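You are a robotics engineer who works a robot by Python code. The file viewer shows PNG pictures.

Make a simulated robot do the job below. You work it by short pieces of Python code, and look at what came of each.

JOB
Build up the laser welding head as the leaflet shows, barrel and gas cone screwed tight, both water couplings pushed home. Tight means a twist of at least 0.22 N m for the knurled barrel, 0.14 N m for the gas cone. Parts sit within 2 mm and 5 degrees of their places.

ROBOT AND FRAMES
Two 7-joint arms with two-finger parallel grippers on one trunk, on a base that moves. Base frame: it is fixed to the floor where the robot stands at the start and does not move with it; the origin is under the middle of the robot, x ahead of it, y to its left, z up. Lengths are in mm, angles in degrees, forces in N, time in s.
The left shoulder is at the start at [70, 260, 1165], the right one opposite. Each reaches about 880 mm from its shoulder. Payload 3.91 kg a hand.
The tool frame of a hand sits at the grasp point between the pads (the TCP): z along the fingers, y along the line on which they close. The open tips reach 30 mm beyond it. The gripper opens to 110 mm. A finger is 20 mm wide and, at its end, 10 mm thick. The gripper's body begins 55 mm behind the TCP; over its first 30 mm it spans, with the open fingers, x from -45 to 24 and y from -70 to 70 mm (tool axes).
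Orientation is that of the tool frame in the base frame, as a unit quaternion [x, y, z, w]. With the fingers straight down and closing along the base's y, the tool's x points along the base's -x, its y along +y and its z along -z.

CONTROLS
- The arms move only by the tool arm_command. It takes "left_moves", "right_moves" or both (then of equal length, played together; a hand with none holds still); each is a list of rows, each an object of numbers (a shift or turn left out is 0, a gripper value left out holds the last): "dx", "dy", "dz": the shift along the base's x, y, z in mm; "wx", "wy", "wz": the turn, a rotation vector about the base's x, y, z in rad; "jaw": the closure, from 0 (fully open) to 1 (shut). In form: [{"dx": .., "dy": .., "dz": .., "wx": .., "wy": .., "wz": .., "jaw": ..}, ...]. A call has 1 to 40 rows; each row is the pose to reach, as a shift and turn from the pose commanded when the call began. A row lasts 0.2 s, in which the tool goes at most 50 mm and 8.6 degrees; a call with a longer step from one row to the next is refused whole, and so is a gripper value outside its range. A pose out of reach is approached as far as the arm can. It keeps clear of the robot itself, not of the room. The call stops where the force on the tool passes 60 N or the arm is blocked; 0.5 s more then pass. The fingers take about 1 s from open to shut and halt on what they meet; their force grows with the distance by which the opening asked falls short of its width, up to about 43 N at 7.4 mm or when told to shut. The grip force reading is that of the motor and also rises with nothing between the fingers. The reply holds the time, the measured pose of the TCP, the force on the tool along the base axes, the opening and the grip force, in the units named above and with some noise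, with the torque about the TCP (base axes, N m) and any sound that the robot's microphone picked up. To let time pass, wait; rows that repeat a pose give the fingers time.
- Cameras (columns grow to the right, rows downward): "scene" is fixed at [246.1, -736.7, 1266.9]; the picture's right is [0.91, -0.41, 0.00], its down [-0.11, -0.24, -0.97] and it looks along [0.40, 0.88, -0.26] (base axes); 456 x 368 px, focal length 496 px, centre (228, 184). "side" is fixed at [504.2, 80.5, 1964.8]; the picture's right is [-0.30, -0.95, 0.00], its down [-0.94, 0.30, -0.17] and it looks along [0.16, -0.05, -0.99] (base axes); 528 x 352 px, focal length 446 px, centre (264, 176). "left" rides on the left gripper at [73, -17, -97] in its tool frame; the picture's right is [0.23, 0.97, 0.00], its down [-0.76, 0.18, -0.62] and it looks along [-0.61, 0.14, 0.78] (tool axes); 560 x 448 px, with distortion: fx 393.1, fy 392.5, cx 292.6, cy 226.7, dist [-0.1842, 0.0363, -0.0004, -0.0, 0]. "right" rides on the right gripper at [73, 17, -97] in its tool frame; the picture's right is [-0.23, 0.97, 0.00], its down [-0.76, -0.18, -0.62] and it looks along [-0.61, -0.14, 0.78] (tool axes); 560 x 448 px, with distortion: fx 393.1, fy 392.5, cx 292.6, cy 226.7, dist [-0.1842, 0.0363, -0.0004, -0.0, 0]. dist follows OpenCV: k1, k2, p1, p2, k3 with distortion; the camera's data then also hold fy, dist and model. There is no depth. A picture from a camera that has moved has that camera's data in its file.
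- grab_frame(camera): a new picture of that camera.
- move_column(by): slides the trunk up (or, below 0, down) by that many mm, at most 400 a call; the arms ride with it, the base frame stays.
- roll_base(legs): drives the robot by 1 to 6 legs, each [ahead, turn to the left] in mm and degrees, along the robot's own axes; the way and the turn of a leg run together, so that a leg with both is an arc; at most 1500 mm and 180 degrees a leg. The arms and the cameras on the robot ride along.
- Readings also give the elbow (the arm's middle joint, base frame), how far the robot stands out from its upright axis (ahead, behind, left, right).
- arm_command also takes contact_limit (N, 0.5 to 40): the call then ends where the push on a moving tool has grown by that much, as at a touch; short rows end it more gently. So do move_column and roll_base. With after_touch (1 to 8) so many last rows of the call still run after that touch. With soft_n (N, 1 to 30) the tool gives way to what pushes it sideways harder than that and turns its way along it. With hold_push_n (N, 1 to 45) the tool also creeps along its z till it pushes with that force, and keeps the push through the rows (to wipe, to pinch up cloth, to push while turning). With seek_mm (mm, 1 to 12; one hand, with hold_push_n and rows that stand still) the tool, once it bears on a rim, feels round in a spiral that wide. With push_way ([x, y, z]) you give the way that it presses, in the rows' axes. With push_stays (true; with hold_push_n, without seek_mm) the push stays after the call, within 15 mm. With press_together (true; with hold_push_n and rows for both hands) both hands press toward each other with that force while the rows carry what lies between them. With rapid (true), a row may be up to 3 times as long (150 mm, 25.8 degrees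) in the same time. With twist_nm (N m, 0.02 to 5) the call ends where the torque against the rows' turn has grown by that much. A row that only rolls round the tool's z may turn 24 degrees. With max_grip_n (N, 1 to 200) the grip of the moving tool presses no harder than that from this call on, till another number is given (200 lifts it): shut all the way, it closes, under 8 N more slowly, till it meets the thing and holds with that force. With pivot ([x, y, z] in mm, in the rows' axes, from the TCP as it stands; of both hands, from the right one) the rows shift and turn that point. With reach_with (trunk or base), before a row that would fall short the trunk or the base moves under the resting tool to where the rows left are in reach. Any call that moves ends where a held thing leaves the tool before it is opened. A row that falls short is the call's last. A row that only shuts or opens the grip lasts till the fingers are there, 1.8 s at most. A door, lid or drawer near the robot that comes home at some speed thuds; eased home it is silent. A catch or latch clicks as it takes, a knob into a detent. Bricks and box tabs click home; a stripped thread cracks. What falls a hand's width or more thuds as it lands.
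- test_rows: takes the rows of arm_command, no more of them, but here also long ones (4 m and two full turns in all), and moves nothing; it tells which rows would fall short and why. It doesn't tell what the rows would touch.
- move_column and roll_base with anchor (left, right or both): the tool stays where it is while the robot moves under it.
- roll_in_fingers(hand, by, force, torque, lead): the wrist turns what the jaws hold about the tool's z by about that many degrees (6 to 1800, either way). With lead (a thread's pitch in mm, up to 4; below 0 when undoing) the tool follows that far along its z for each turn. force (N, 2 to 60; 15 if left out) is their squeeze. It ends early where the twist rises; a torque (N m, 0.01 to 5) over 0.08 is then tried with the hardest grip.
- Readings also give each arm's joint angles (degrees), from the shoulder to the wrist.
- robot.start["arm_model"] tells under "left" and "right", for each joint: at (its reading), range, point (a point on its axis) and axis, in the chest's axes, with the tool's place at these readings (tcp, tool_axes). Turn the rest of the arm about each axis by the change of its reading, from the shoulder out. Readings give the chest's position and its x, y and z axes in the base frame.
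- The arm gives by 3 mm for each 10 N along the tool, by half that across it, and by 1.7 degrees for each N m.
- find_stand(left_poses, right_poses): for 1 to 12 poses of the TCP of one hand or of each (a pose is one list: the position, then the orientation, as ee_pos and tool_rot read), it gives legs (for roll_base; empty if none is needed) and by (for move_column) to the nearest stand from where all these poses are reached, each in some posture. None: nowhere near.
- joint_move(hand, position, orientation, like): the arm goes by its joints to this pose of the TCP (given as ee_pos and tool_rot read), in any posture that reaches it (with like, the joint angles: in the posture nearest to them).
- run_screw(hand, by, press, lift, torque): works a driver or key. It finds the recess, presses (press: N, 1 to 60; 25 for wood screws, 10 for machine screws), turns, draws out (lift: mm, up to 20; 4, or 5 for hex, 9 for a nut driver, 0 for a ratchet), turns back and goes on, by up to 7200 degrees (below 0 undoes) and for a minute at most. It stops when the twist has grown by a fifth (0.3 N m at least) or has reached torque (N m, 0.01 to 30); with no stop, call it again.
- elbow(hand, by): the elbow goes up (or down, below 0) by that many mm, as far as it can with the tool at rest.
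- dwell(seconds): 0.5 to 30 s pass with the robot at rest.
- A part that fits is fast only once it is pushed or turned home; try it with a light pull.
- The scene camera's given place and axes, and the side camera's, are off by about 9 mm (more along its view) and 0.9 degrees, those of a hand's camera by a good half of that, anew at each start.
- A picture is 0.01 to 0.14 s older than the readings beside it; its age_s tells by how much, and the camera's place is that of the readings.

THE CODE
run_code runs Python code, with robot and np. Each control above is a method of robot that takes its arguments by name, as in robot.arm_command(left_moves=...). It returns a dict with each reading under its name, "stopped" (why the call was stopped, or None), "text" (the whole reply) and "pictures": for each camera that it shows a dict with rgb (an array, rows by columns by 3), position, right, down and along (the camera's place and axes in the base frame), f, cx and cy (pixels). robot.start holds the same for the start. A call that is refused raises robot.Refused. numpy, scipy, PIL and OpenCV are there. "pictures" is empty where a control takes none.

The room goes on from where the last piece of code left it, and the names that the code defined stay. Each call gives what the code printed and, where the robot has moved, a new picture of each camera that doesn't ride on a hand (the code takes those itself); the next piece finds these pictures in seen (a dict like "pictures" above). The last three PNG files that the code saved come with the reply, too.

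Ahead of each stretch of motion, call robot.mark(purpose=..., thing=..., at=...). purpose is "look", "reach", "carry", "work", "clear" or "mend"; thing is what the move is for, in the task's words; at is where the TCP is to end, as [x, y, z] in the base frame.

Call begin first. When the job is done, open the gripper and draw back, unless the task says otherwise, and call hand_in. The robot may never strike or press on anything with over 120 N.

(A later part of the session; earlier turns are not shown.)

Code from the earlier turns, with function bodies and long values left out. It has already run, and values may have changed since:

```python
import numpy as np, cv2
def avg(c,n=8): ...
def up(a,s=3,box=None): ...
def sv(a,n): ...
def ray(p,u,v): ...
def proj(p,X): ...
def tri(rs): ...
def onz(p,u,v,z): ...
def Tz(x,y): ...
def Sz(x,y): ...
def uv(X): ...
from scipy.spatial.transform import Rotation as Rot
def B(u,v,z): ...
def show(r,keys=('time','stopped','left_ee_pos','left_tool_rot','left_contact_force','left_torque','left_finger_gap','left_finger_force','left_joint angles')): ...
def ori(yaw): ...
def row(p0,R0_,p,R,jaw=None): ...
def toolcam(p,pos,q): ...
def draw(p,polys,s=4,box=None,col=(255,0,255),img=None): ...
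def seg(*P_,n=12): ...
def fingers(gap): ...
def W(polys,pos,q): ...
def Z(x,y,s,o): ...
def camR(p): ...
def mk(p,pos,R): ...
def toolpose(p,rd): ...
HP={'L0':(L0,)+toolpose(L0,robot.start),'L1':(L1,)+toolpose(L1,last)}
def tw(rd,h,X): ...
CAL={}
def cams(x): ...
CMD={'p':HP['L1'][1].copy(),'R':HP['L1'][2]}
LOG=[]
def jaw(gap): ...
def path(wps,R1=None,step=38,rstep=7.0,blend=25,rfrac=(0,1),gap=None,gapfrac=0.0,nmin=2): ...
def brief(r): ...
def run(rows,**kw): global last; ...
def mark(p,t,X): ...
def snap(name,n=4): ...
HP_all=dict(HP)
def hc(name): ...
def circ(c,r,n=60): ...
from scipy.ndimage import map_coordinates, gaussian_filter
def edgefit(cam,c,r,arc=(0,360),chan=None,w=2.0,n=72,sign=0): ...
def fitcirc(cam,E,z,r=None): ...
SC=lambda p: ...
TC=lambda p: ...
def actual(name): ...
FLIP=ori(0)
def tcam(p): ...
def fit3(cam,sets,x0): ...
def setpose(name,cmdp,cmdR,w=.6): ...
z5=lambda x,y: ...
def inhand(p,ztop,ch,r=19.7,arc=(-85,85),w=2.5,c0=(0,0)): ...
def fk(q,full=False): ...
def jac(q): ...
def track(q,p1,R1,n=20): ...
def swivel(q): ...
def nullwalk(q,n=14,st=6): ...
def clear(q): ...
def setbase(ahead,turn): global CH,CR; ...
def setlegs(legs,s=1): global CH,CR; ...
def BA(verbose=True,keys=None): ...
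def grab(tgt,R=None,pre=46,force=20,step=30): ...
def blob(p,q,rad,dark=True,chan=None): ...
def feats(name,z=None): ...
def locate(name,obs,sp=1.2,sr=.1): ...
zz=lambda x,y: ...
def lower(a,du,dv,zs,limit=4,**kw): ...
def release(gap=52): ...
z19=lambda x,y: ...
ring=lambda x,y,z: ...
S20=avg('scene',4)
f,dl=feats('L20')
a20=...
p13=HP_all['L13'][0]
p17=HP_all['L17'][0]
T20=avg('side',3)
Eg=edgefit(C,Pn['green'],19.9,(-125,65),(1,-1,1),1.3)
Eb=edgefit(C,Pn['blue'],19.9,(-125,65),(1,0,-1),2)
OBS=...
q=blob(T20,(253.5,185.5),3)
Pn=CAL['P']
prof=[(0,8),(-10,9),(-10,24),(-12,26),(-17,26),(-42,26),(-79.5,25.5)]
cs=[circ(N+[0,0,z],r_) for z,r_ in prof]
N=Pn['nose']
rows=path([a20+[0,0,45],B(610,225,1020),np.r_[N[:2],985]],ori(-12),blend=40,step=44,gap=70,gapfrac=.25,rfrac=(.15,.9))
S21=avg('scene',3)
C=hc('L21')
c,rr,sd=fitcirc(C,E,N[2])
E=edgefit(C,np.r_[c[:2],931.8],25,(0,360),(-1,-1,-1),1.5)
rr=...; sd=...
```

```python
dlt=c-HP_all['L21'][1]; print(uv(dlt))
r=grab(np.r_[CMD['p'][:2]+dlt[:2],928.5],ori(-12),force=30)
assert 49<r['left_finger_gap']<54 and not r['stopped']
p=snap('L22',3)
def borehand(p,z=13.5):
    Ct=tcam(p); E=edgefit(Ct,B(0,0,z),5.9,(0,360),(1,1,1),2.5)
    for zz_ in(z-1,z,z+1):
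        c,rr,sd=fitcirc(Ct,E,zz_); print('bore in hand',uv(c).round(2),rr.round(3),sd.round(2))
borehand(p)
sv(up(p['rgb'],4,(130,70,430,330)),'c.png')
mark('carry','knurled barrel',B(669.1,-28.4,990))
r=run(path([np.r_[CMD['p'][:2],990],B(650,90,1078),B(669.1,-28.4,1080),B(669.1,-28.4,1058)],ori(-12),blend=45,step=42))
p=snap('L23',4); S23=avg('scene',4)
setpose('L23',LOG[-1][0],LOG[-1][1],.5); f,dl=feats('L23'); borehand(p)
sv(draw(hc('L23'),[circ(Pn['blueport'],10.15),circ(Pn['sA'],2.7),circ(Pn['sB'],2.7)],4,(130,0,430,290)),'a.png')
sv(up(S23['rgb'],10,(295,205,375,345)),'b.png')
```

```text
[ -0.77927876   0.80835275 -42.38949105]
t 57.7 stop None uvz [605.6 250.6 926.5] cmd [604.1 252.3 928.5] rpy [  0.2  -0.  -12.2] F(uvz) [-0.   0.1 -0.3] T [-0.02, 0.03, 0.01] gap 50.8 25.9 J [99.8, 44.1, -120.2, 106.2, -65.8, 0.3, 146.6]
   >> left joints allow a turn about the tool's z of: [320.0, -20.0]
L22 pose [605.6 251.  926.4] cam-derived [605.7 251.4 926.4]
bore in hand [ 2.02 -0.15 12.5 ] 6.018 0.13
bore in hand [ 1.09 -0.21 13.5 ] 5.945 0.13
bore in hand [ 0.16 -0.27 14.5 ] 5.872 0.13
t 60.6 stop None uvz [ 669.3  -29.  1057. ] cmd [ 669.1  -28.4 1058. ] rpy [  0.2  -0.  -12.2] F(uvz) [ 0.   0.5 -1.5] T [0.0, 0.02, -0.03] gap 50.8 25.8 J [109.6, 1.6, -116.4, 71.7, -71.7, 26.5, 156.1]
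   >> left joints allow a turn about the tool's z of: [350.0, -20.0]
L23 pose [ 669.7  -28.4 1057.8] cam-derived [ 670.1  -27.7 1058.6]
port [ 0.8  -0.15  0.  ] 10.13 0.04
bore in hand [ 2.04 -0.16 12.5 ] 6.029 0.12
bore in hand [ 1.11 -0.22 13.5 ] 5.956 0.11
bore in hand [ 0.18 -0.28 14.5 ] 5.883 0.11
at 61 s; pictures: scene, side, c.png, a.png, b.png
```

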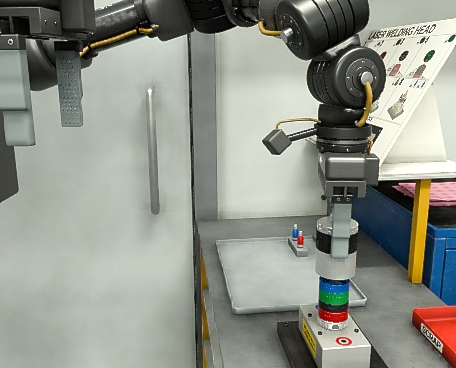

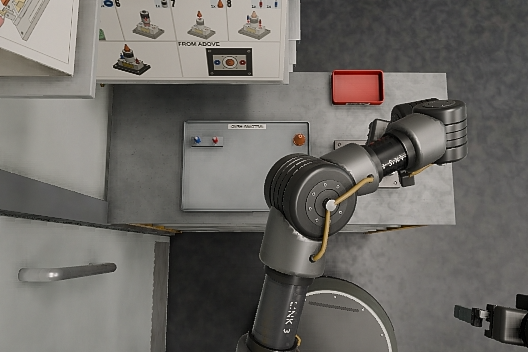

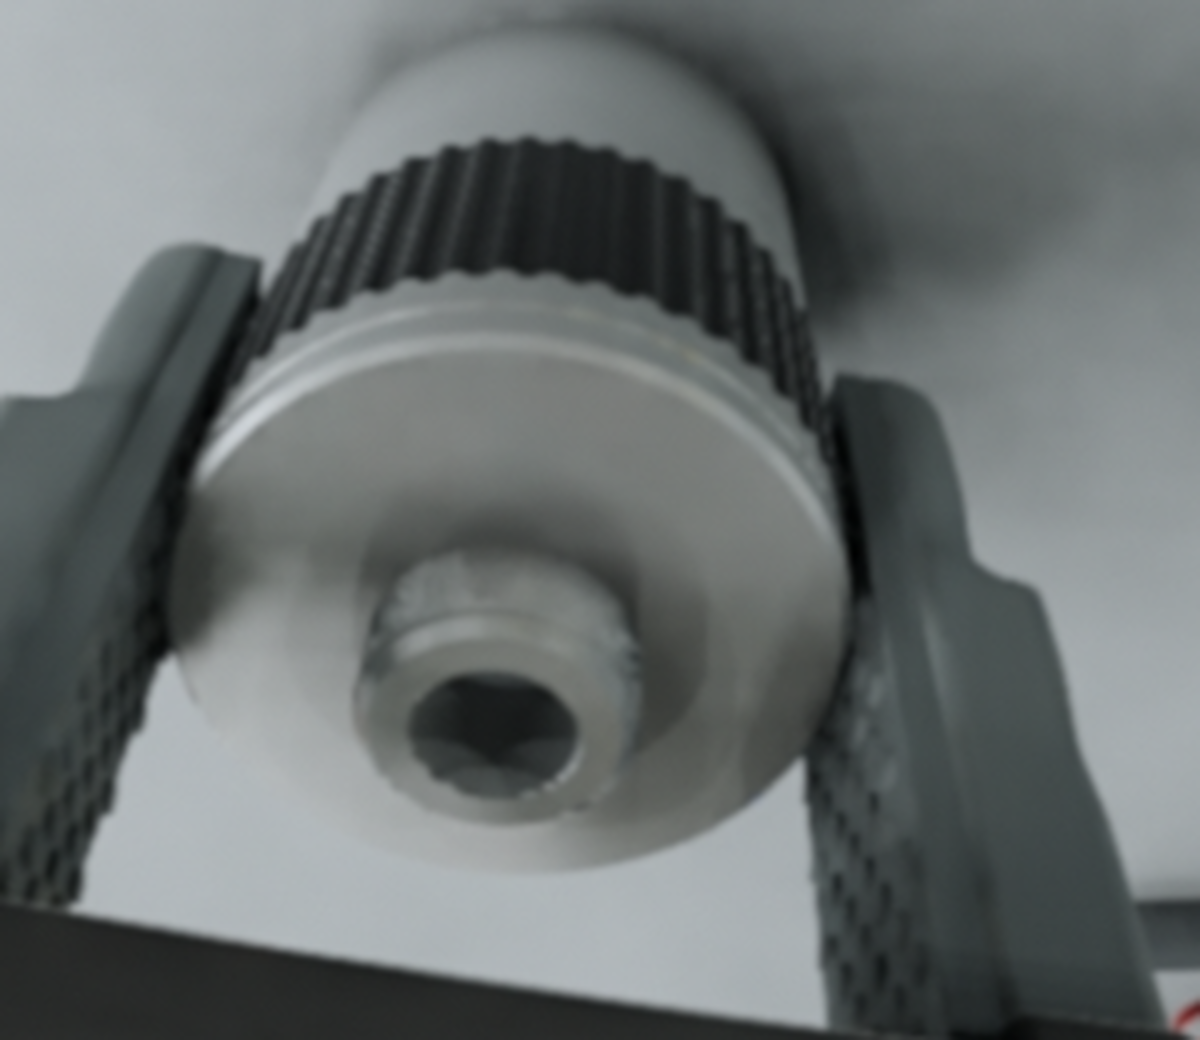

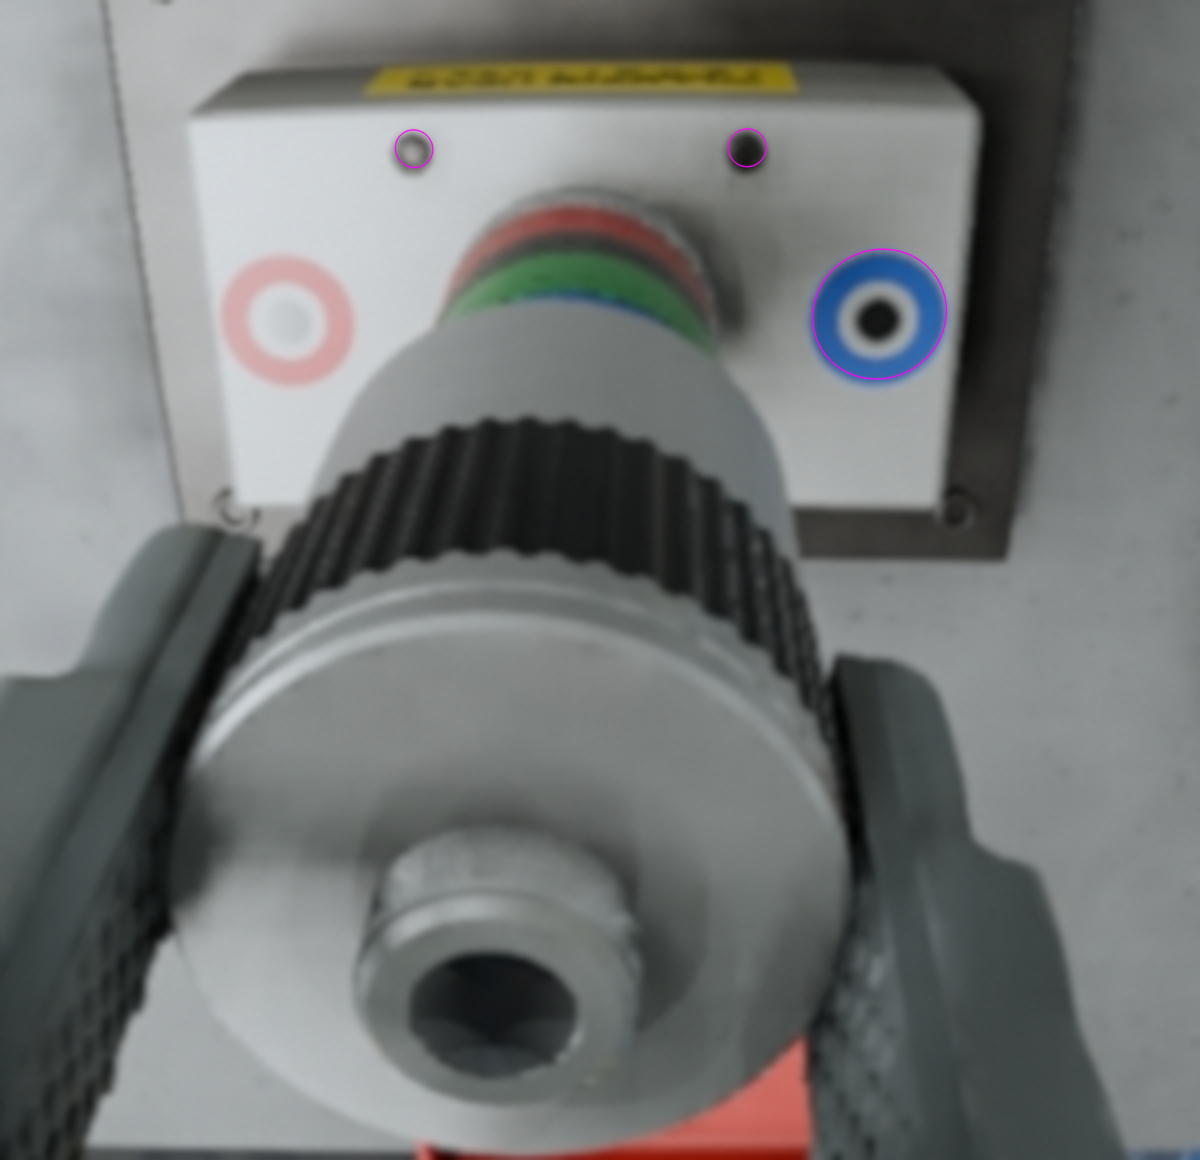

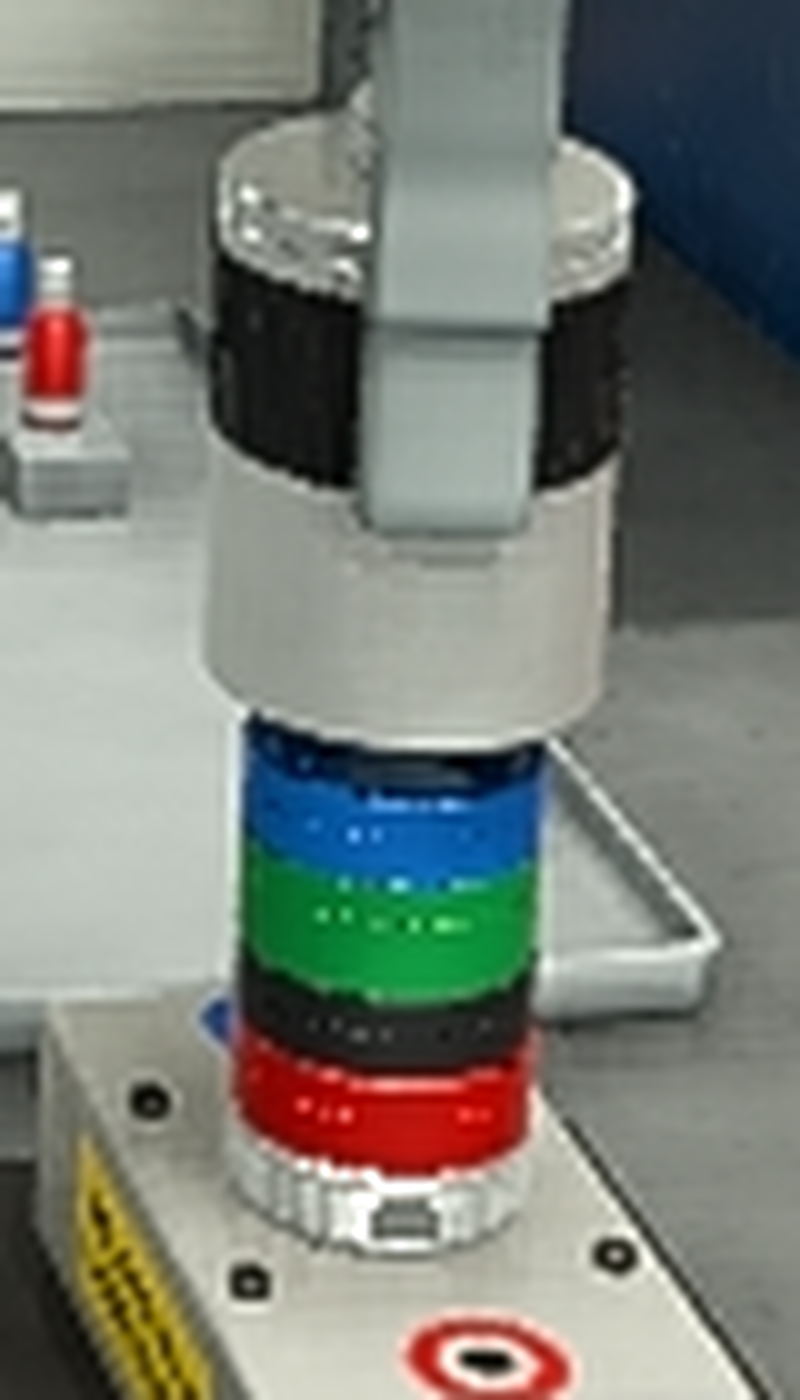

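```python
z23=lambda x,y:Z(x,y,4,(130,0))
a,Ra=locate('L23',[('blueport',f['blueport'],.2),('sA',z23(747,152),.4),('sB',z23(413,152),.4),('ps2',z23(954,509),.7),('bc3',z23(981,112),1),('bodycorner',z23(187,120),1),('redport',z23(288,320),.3)])
ring=lambda x,y,z: a+(Ra*FLIP.inv()).apply(B(x,y,z))
print(uv(ring(.2,-.3,-65)),(Ra*ori(-12).inv()).as_rotvec(degrees=True))
cs=[circ(ring(.2,-.3,14.5+z),r_) for z,r_ in((0,5.9),(-10,25),(-18.5,26.2),(-44,26.2),(-79.6,25.8))]+[circ(B(669.2,-28.4,981),20),circ(B(669.2,-28.4,927.3),20)]
sv(draw(hc('L23'),cs,5,(150,30,370,300)),'a.png'); sv(np.hstack([draw(SC(S23),cs,11,(305,210,365,335)),up(S23['rgb'],11,(305,210,365,335))]),'b.png')
```

```text
L23 located [ 668.82  -28.22 1057.51] rot [0.   0.01 0.04] res [[0.1, -0.1], [-0.3, 0.0], [-0.2, 0.2], [0.1, 0.1], [0.0, 0.6], [0.8, -1.1], [0.0, 0.1]]
[668.97138127 -28.40883996 992.50815124] [ 0.11680458 -0.05366145 -0.06410111]
at 61 s; pictures: a.png, b.png
```

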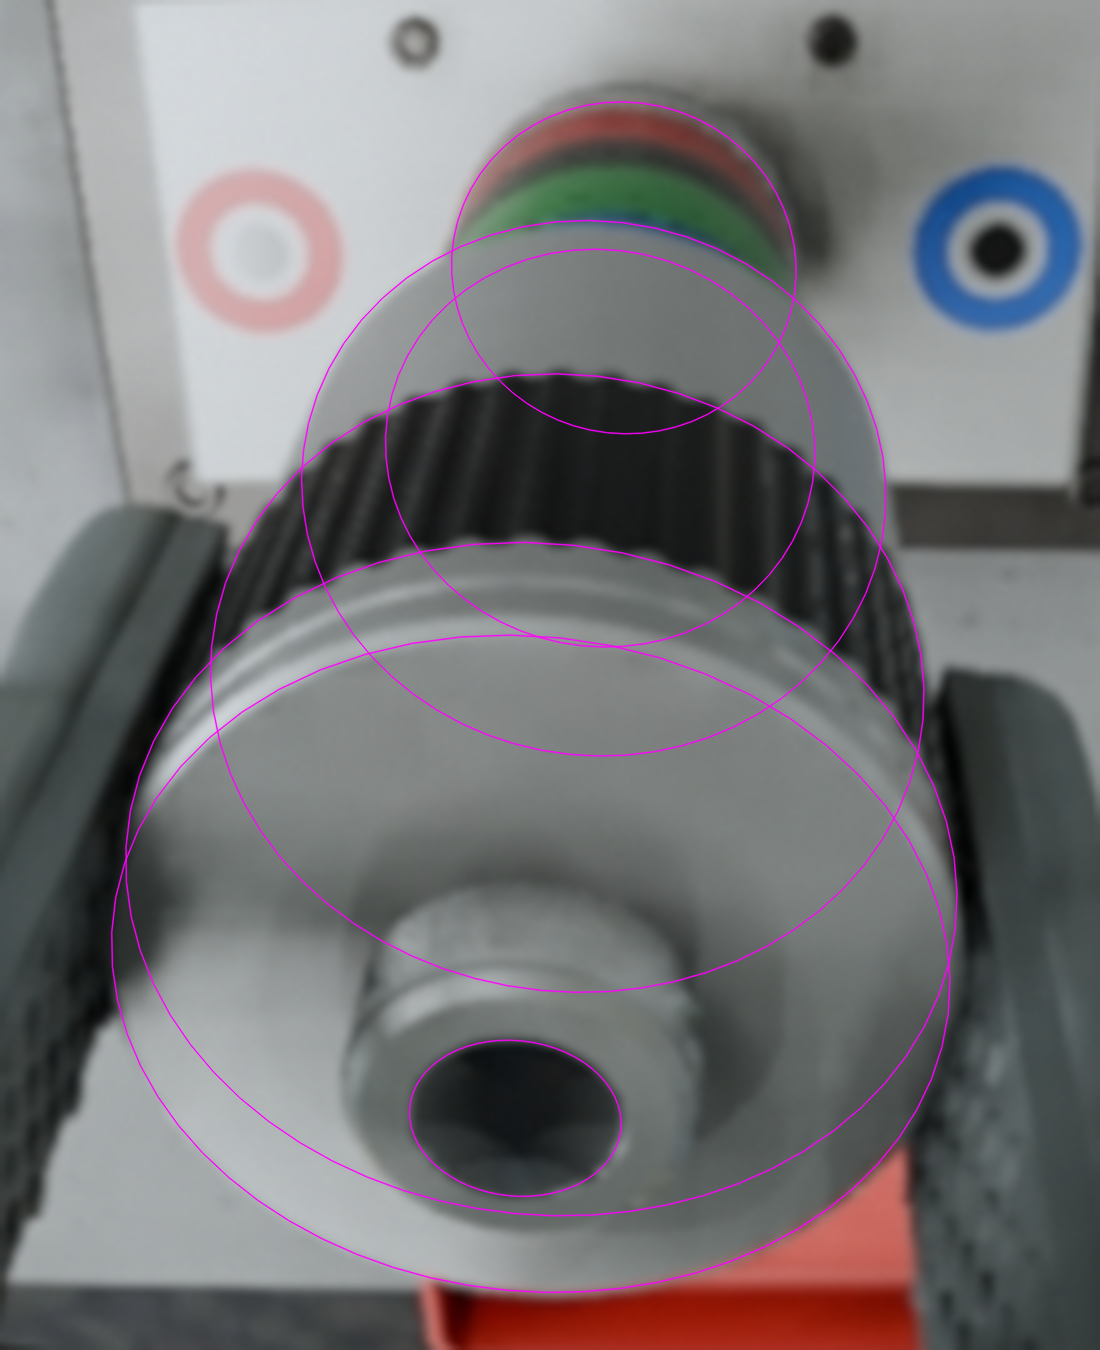

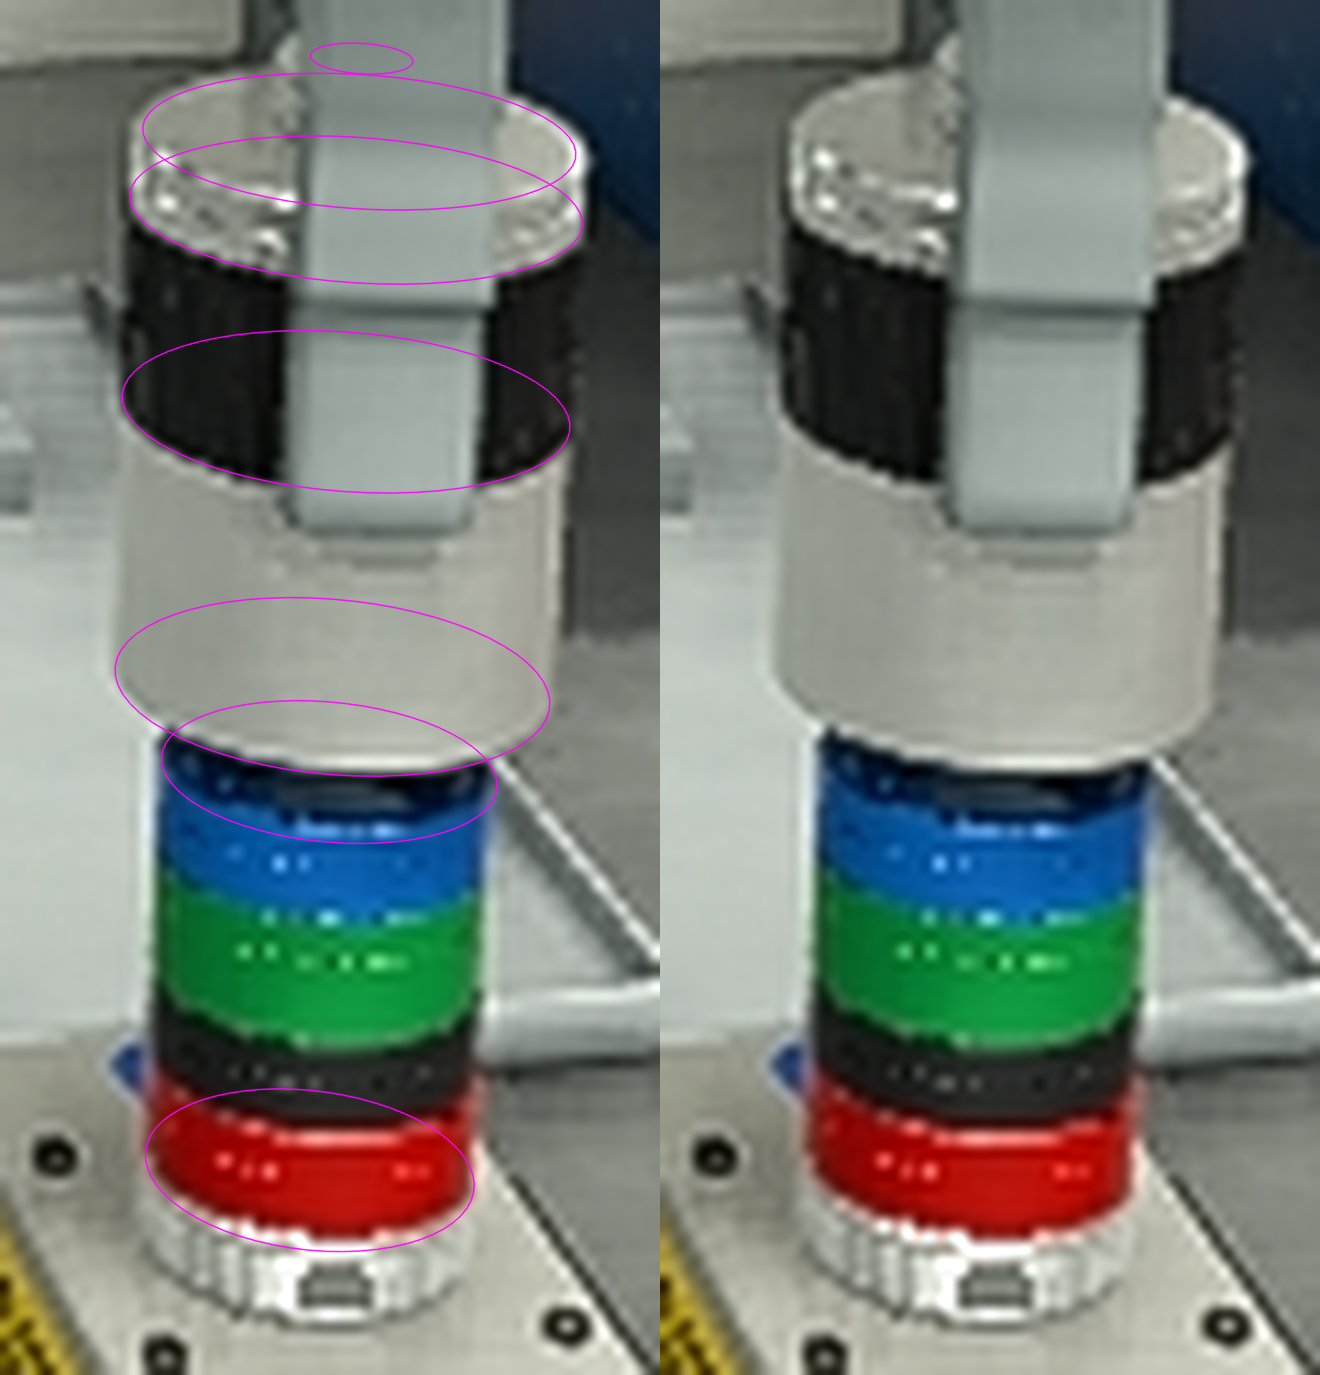

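```python
zs=[-4,-8,-11,-14,-18]+list(range(-23,-60,-5))+list(np.arange(-61,-78,-2.))
r=lower(a,0.1,0.1,zs,limit=5)
p=snap('L24',3); S24=avg('scene',4)
setpose('L24',LOG[-1][0],LOG[-1][1],.5); f,dl=feats('L24'); borehand(p)
sv(up(p['rgb'],4,(130,30,430,310)),'a.png'); sv(up(S24['rgb'],12,(300,245,370,345)),'b.png')
```

```text
t 65.0 stop stopped in row 20 (left hand): the force on the tool changed by as much as was asked; the commanded pose now lies on the row's line, as far along as the tool got uvz [669.8 -27.7 987. ] cmd [669.8 -27.7 987. ] rpy [  0.1  -0.  -12.2] F(uvz) [ 0.6 -0.1 -2.6] T [0.23, -0.19, 0.07] gap 50.8 25.6 J [102.8, 1.4, -118.6, 71.3, -66.9, 20.9, 157.3]
   >> left joints allow a turn about the tool's z of: [340.0, -20.0]
   >> stopped in row 20 (left hand): the force on the tool changed by as much as was asked; the commanded pose now lies on the row's line, as far along as the tool got
L24 pose [669.8 -28.1 987.7] cam-derived [669.7 -28.4 988.5]
port [0.46 0.   0.  ] 10.1 0.04
bore in hand [ 2.   -0.18 12.5 ] 5.954 0.11
bore in hand [ 1.07 -0.24 13.5 ] 5.882 0.11
bore in hand [ 0.14 -0.3  14.5 ] 5.81 0.11
at 65 s; pictures: scene, side, a.png, b.png
```

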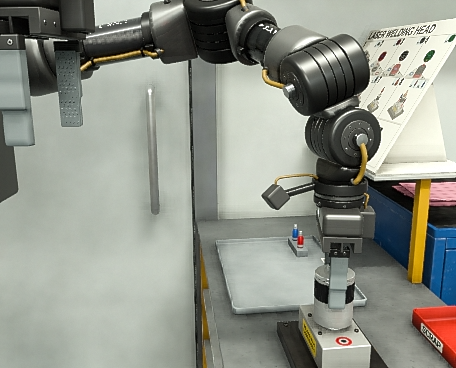

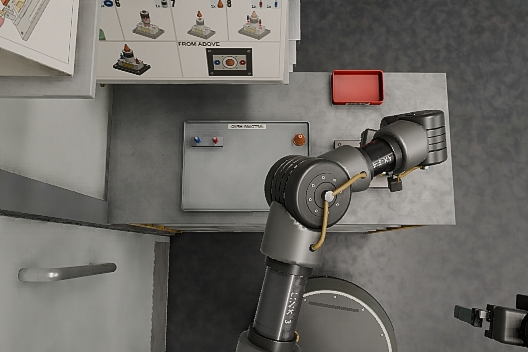

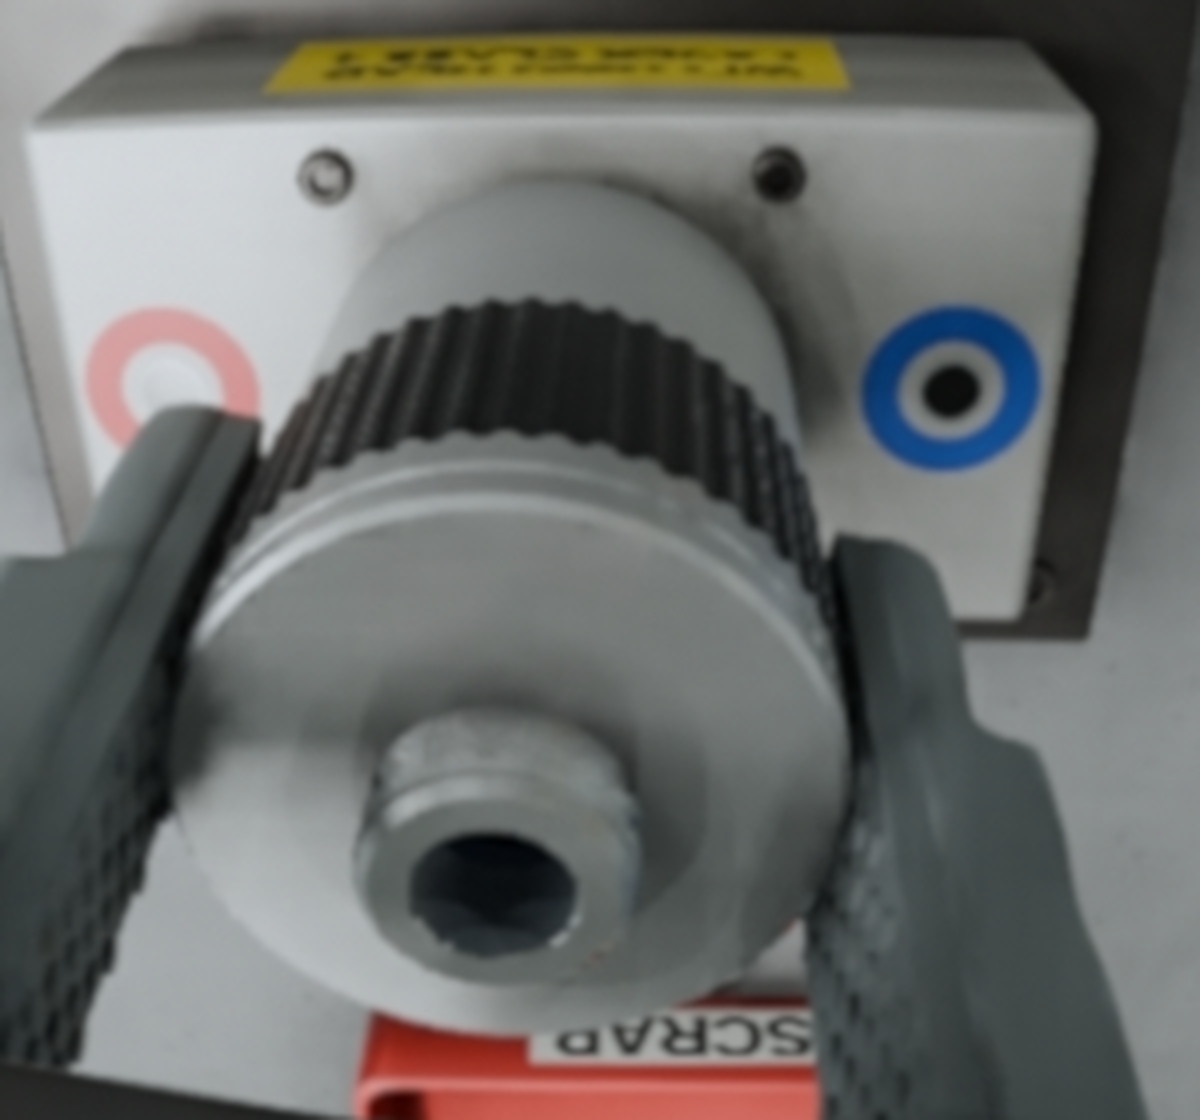

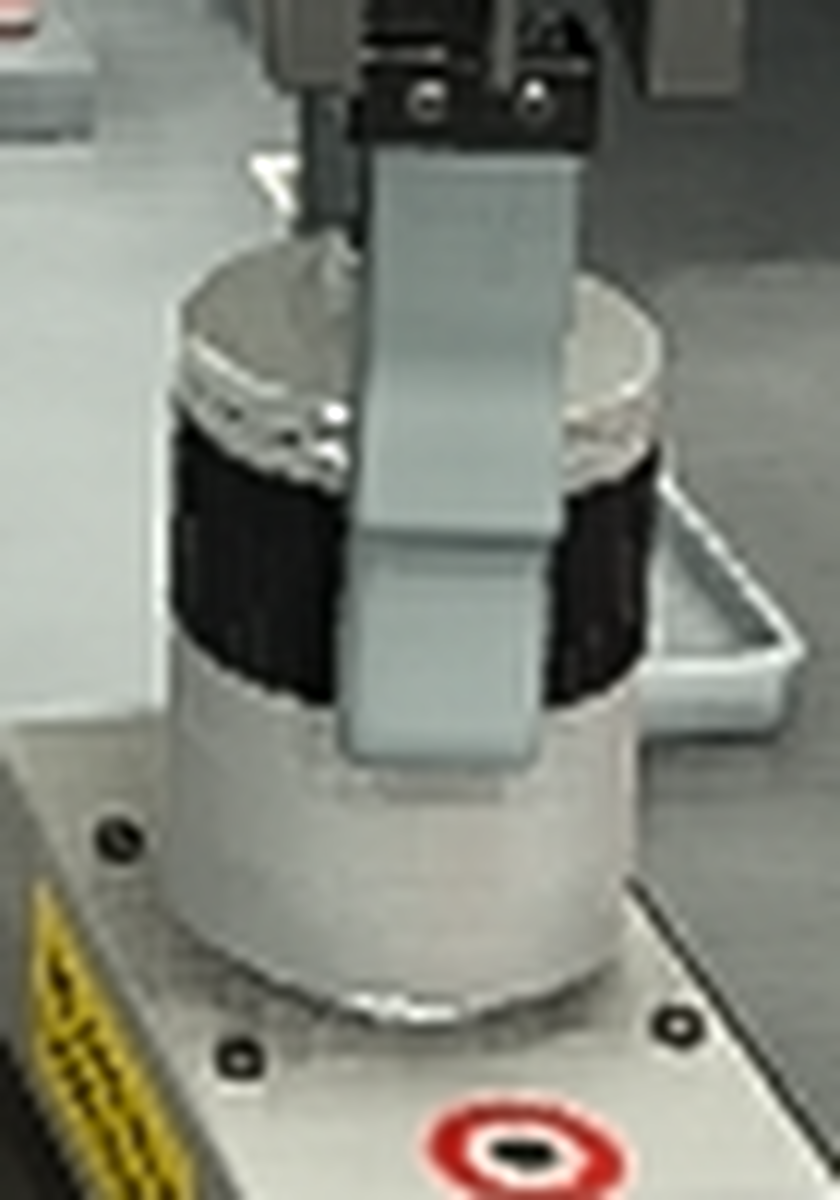

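```python
a24,Ra=locate('L24',[('blueport',f['blueport'],.2),('sA',zz(779,175),.4),('sB',zz(327,177),.4),('bc3',zz(1097,117),1),('bodycorner',zz(24,130),1),('bc4',zz(1023,620),1)])
angs=[10]+list(range(30,311,20))+[320]
rows=[dict(wz=-float(np.radians(x))) for x in angs]
print(robot.test_rows(left_moves=rows)['text'])
mark('work','knurled barrel',a24-[0,0,2])
r=run(rows,twist_nm=0.15,hold_push_n=2,max_grip_n=18)
print(r['text'])
S25=avg('scene',4); p=snap('L25',3)
sv(up(p['rgb'],4,(130,30,430,310)),'a.png'); sv(up(S25['rgb'],12,(300,245,370,345)),'b.png')
```

```text
L24 located [668.76 -28.19 987.54] rot [ 0.02  0.01 -0.06] res [[0.1, 0.0], [-0.0, -0.0], [-0.3, -0.2], [0.3, 2.0], [1.0, -0.6], [-1.2, -1.0]]
every row is in reach
t 68.8 stop None uvz [670.1 -28.8 986. ] cmd [670.1 -28.8 986. ] rpy [-0.1 -0.2 28.1] F(uvz) [0.2 3.2 0.2] T [-0.03, -0.09, 0.04] gap 50.8 16.9 J [114.5, -7.2, -147.9, 78.8, -32.2, 33.9, -142.2]
   >> left joints allow a turn about the tool's z of: [20.0, -340.0]
time: 68.8
left_ee_pos: [630.7, -228.3, 986.0]
left_tool_rot: [-0.093, 0.996, 0.0, 0.002]
left_contact_force: [1.1, 3.0, 0.2]
left_torque: [-0.03, -0.09, 0.04]
left_finger_gap: 50.8
left_finger_force: 16.9
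left_joint angles: [114.5, -7.2, -147.9, 78.8, -32.2, 33.9, -142.2]
left_elbow: [524.2, -36.0, 1388.7]
right_ee_pos: [287.8, -253.5, 1233.6]
right_tool_rot: [0.223, 0.975, 0.0, 0.0]
right_contact_force: [0.4, 0.4, 0.2]
right_torque: [-0.02, 0.02, 0.02]
right_finger_gap: 109.9
right_finger_force: 0.0
right_joint angles: [124.7, 16.7, -68.7, 136.0, -83.7, 44.7, -141.8]
right_elbow: [244.9, -498.8, 1476.5]
left joints allow a turn about the tool's z of: [20.0, -340.0]
trunk travel left (down, up): [-765.0, 175.0]
robot x, y, heading: [62.3, -30.9, -26.1]
stands out: [650.0, 284.0, 324.0, 420.0]
chest position: [62.7, -30.1, 1256.2]
chest axes: [[0.8994, -0.4372, -0.0002], [0.4372, 0.8994, -0.0004], [0.0003, 0.0003, 1.0]]
L25 pose [670.  -28.7 986.9] cam-derived [669.9 -28.6 987.8]
at 69 s; pictures: scene, side, a.png, b.png
```

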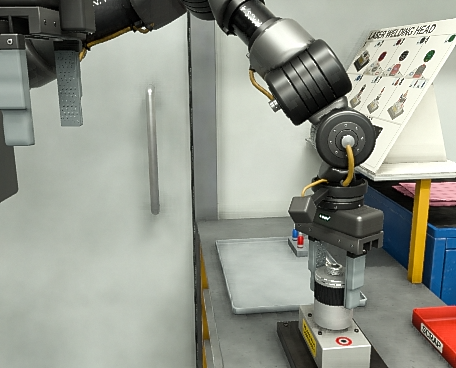

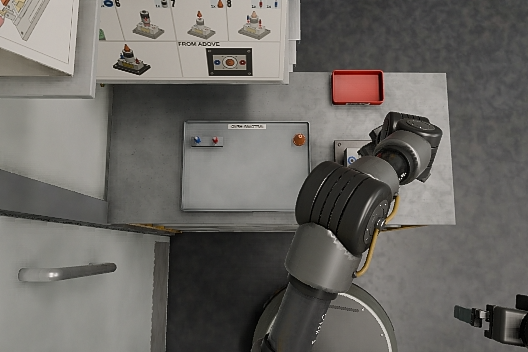

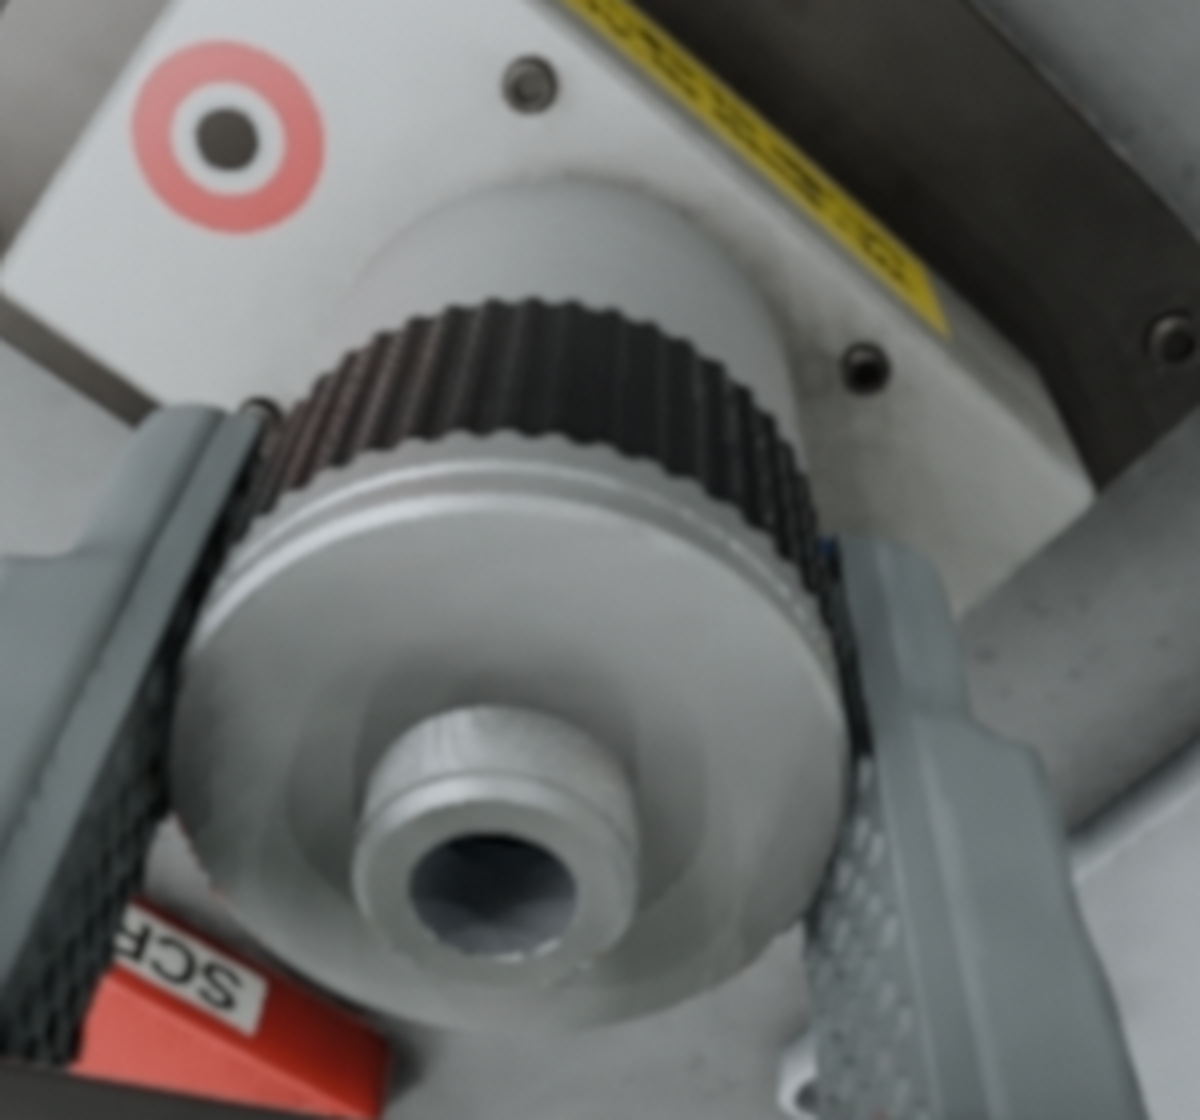

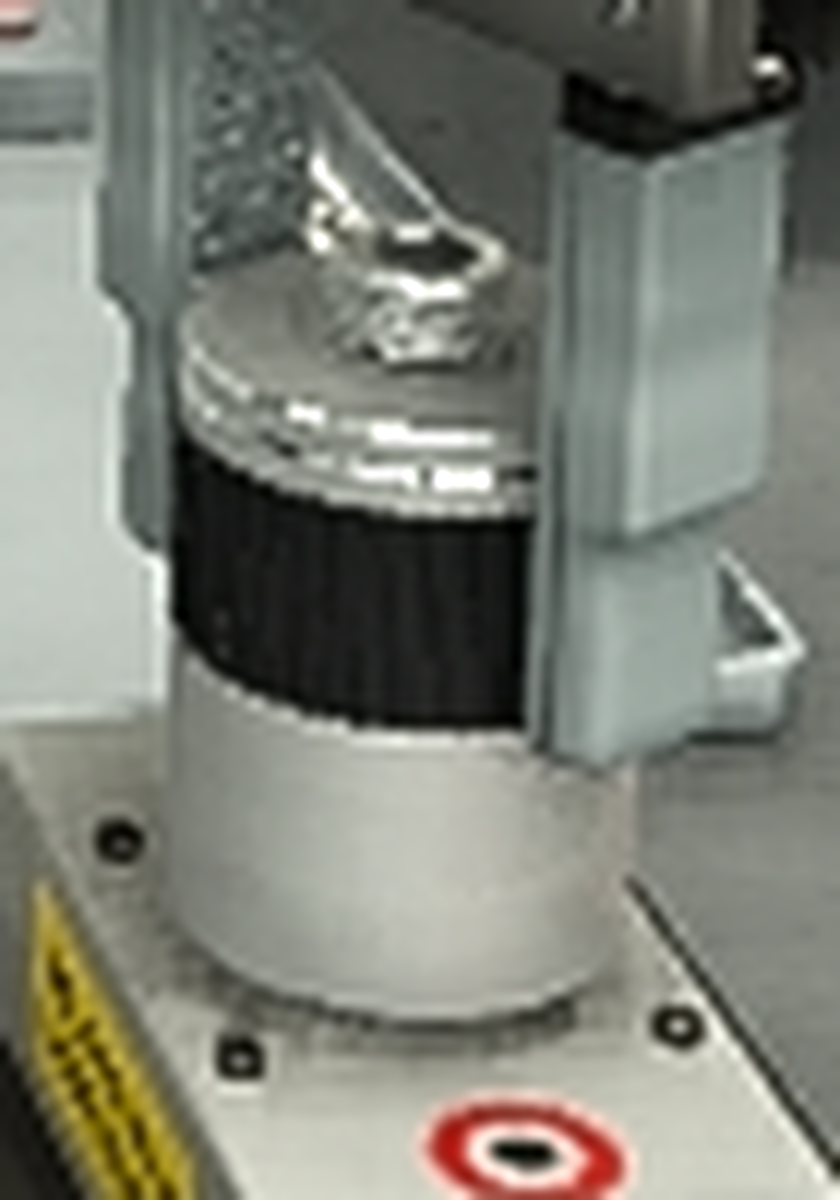

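```python
a25,Ra=locate('L25',[('redport',zz(228,139),.25),('sB',zz(530,85),.4),('sA',zz(866,369),.4),('bc3',zz(1096,497),1),('bodycorner2',zz(-2,287),1.5)])
borehand(p)
def vshift(A,Bb,box):
    x0,y0,x1,y1=box; a=A['rgb'].astype(float).mean(2); b=Bb['rgb'].astype(float).mean(2)
    yy,xx=np.mgrid[y0:y1,x0:x1].astype(float); best=[]
    for s in np.arange(-2,6,.02):
        bb=map_coordinates(b,[yy+s,xx],order=1); best.append((-np.corrcoef(a[y0:y1,x0:x1].ravel(),bb.ravel())[0,1],s))
    return min(best)
k=(proj(CAL['C']['scene'],B(655,-50,955))-proj(CAL['C']['scene'],B(655,-50,956)))[0,1]
for box in((317,296,327,308),(317,280,327,291)): c_,s_=vshift(S24,S25,box); print(c_,s_,s_/k,'mm')
```

```text
L25 located [668.73 -28.68 986.66] rot [-0.02  0.    0.12] res [[0.0, 0.4], [-0.1, -0.4], [0.1, -0.7], [0.6, 0.7], [-0.4, -0.6]]
bore in hand [ 1.9  -0.17 12.5 ] 5.926 0.85
bore in hand [ 0.97 -0.23 13.5 ] 5.855 0.84
bore in hand [ 0.04 -0.29 14.5 ] 5.783 0.83
-0.9815425466016011 0.8600000000000025 1.2385994355203096 mm
-0.9682529653263595 1.0800000000000027 1.5554504539092253 mm
at 69 s; pictures: none, as the robot has not moved
```

```python
mark('work','knurled barrel',a25-[0,0,4])
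r=robot.roll_in_fingers(hand='left',by=1300,force=18,torque=0.33,lead=1.5); last=r
print(r['text'])
CMD['p']=np.array(r['left_ee_pos']); CMD['R']=Rot.from_quat(r['left_tool_rot']); brief(r)
S26=avg('scene',4); p=snap('L26',3)
sv(up(p['rgb'],3,(100,0,480,330)),'a.png'); sv(up(S26['rgb'],12,(300,245,370,345)),'b.png')
```

```text
time: 130.9
left_ee_pos: [630.0, -227.8, 982.1]
left_tool_rot: [0.963, 0.27, 0.0, 0.0]
left_contact_force: [0.6, 0.2, 0.2]
left_mean force: [-0.1, 0.25, 0.4]
left_torque: [0.0, -0.03, 0.02]
left_finger_gap: 64.9
left_finger_force: 0.0
left_joint angles: [92.6, 3.5, -97.3, 64.2, -84.7, 5.4, 28.0]
left_elbow: [576.9, 1.0, 1269.1]
right_ee_pos: [287.6, -253.9, 1233.5]
right_tool_rot: [0.223, 0.975, 0.001, 0.0]
right_contact_force: [-0.3, 0.9, -0.5]
right_mean force: [-0.04, -0.11, 0.0]
right_torque: [0.0, 0.0, -0.01]
right_finger_gap: 109.9
right_finger_force: 0.0
right_joint angles: [124.7, 16.7, -68.7, 136.0, -83.7, 44.7, -141.8]
right_elbow: [244.9, -498.8, 1476.5]
trunk travel left (down, up): [-765.0, 175.0]
robot x, y, heading: [62.3, -30.9, -26.1]
stands out: [657.0, 284.0, 326.0, 421.0]
chest position: [62.4, -30.6, 1256.2]
chest axes: [[0.8993, -0.4373, -0.0002], [0.4373, 0.8993, 0.0], [0.0001, -0.0001, 1.0]]
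fingers rolled: 747.0
strokes: 7
stopped: the twist at the wrist rose to the torque asked for
t 130.9 stop the twist at the wrist rose to the torque asked for uvz [669.3 -28.5 982.1] cmd [669.3 -28.5 982.1] rpy [   0.     0.  -131.2] F(uvz) [0.5 0.4 0.2] T [0.0, -0.03, 0.02] gap 64.9 0.0 J [92.6, 3.5, -97.3, 64.2, -84.7, 5.4, 28.0]
   >> fingers rolled: 747.0
   >> strokes: 7
   >> stopped: the twist at the wrist rose to the torque asked for
L26 pose [669.8 -28.4 983.1] cam-derived [670.3 -28.4 984.2]
at 131 s; pictures: scene, side, a.png, b.png
```

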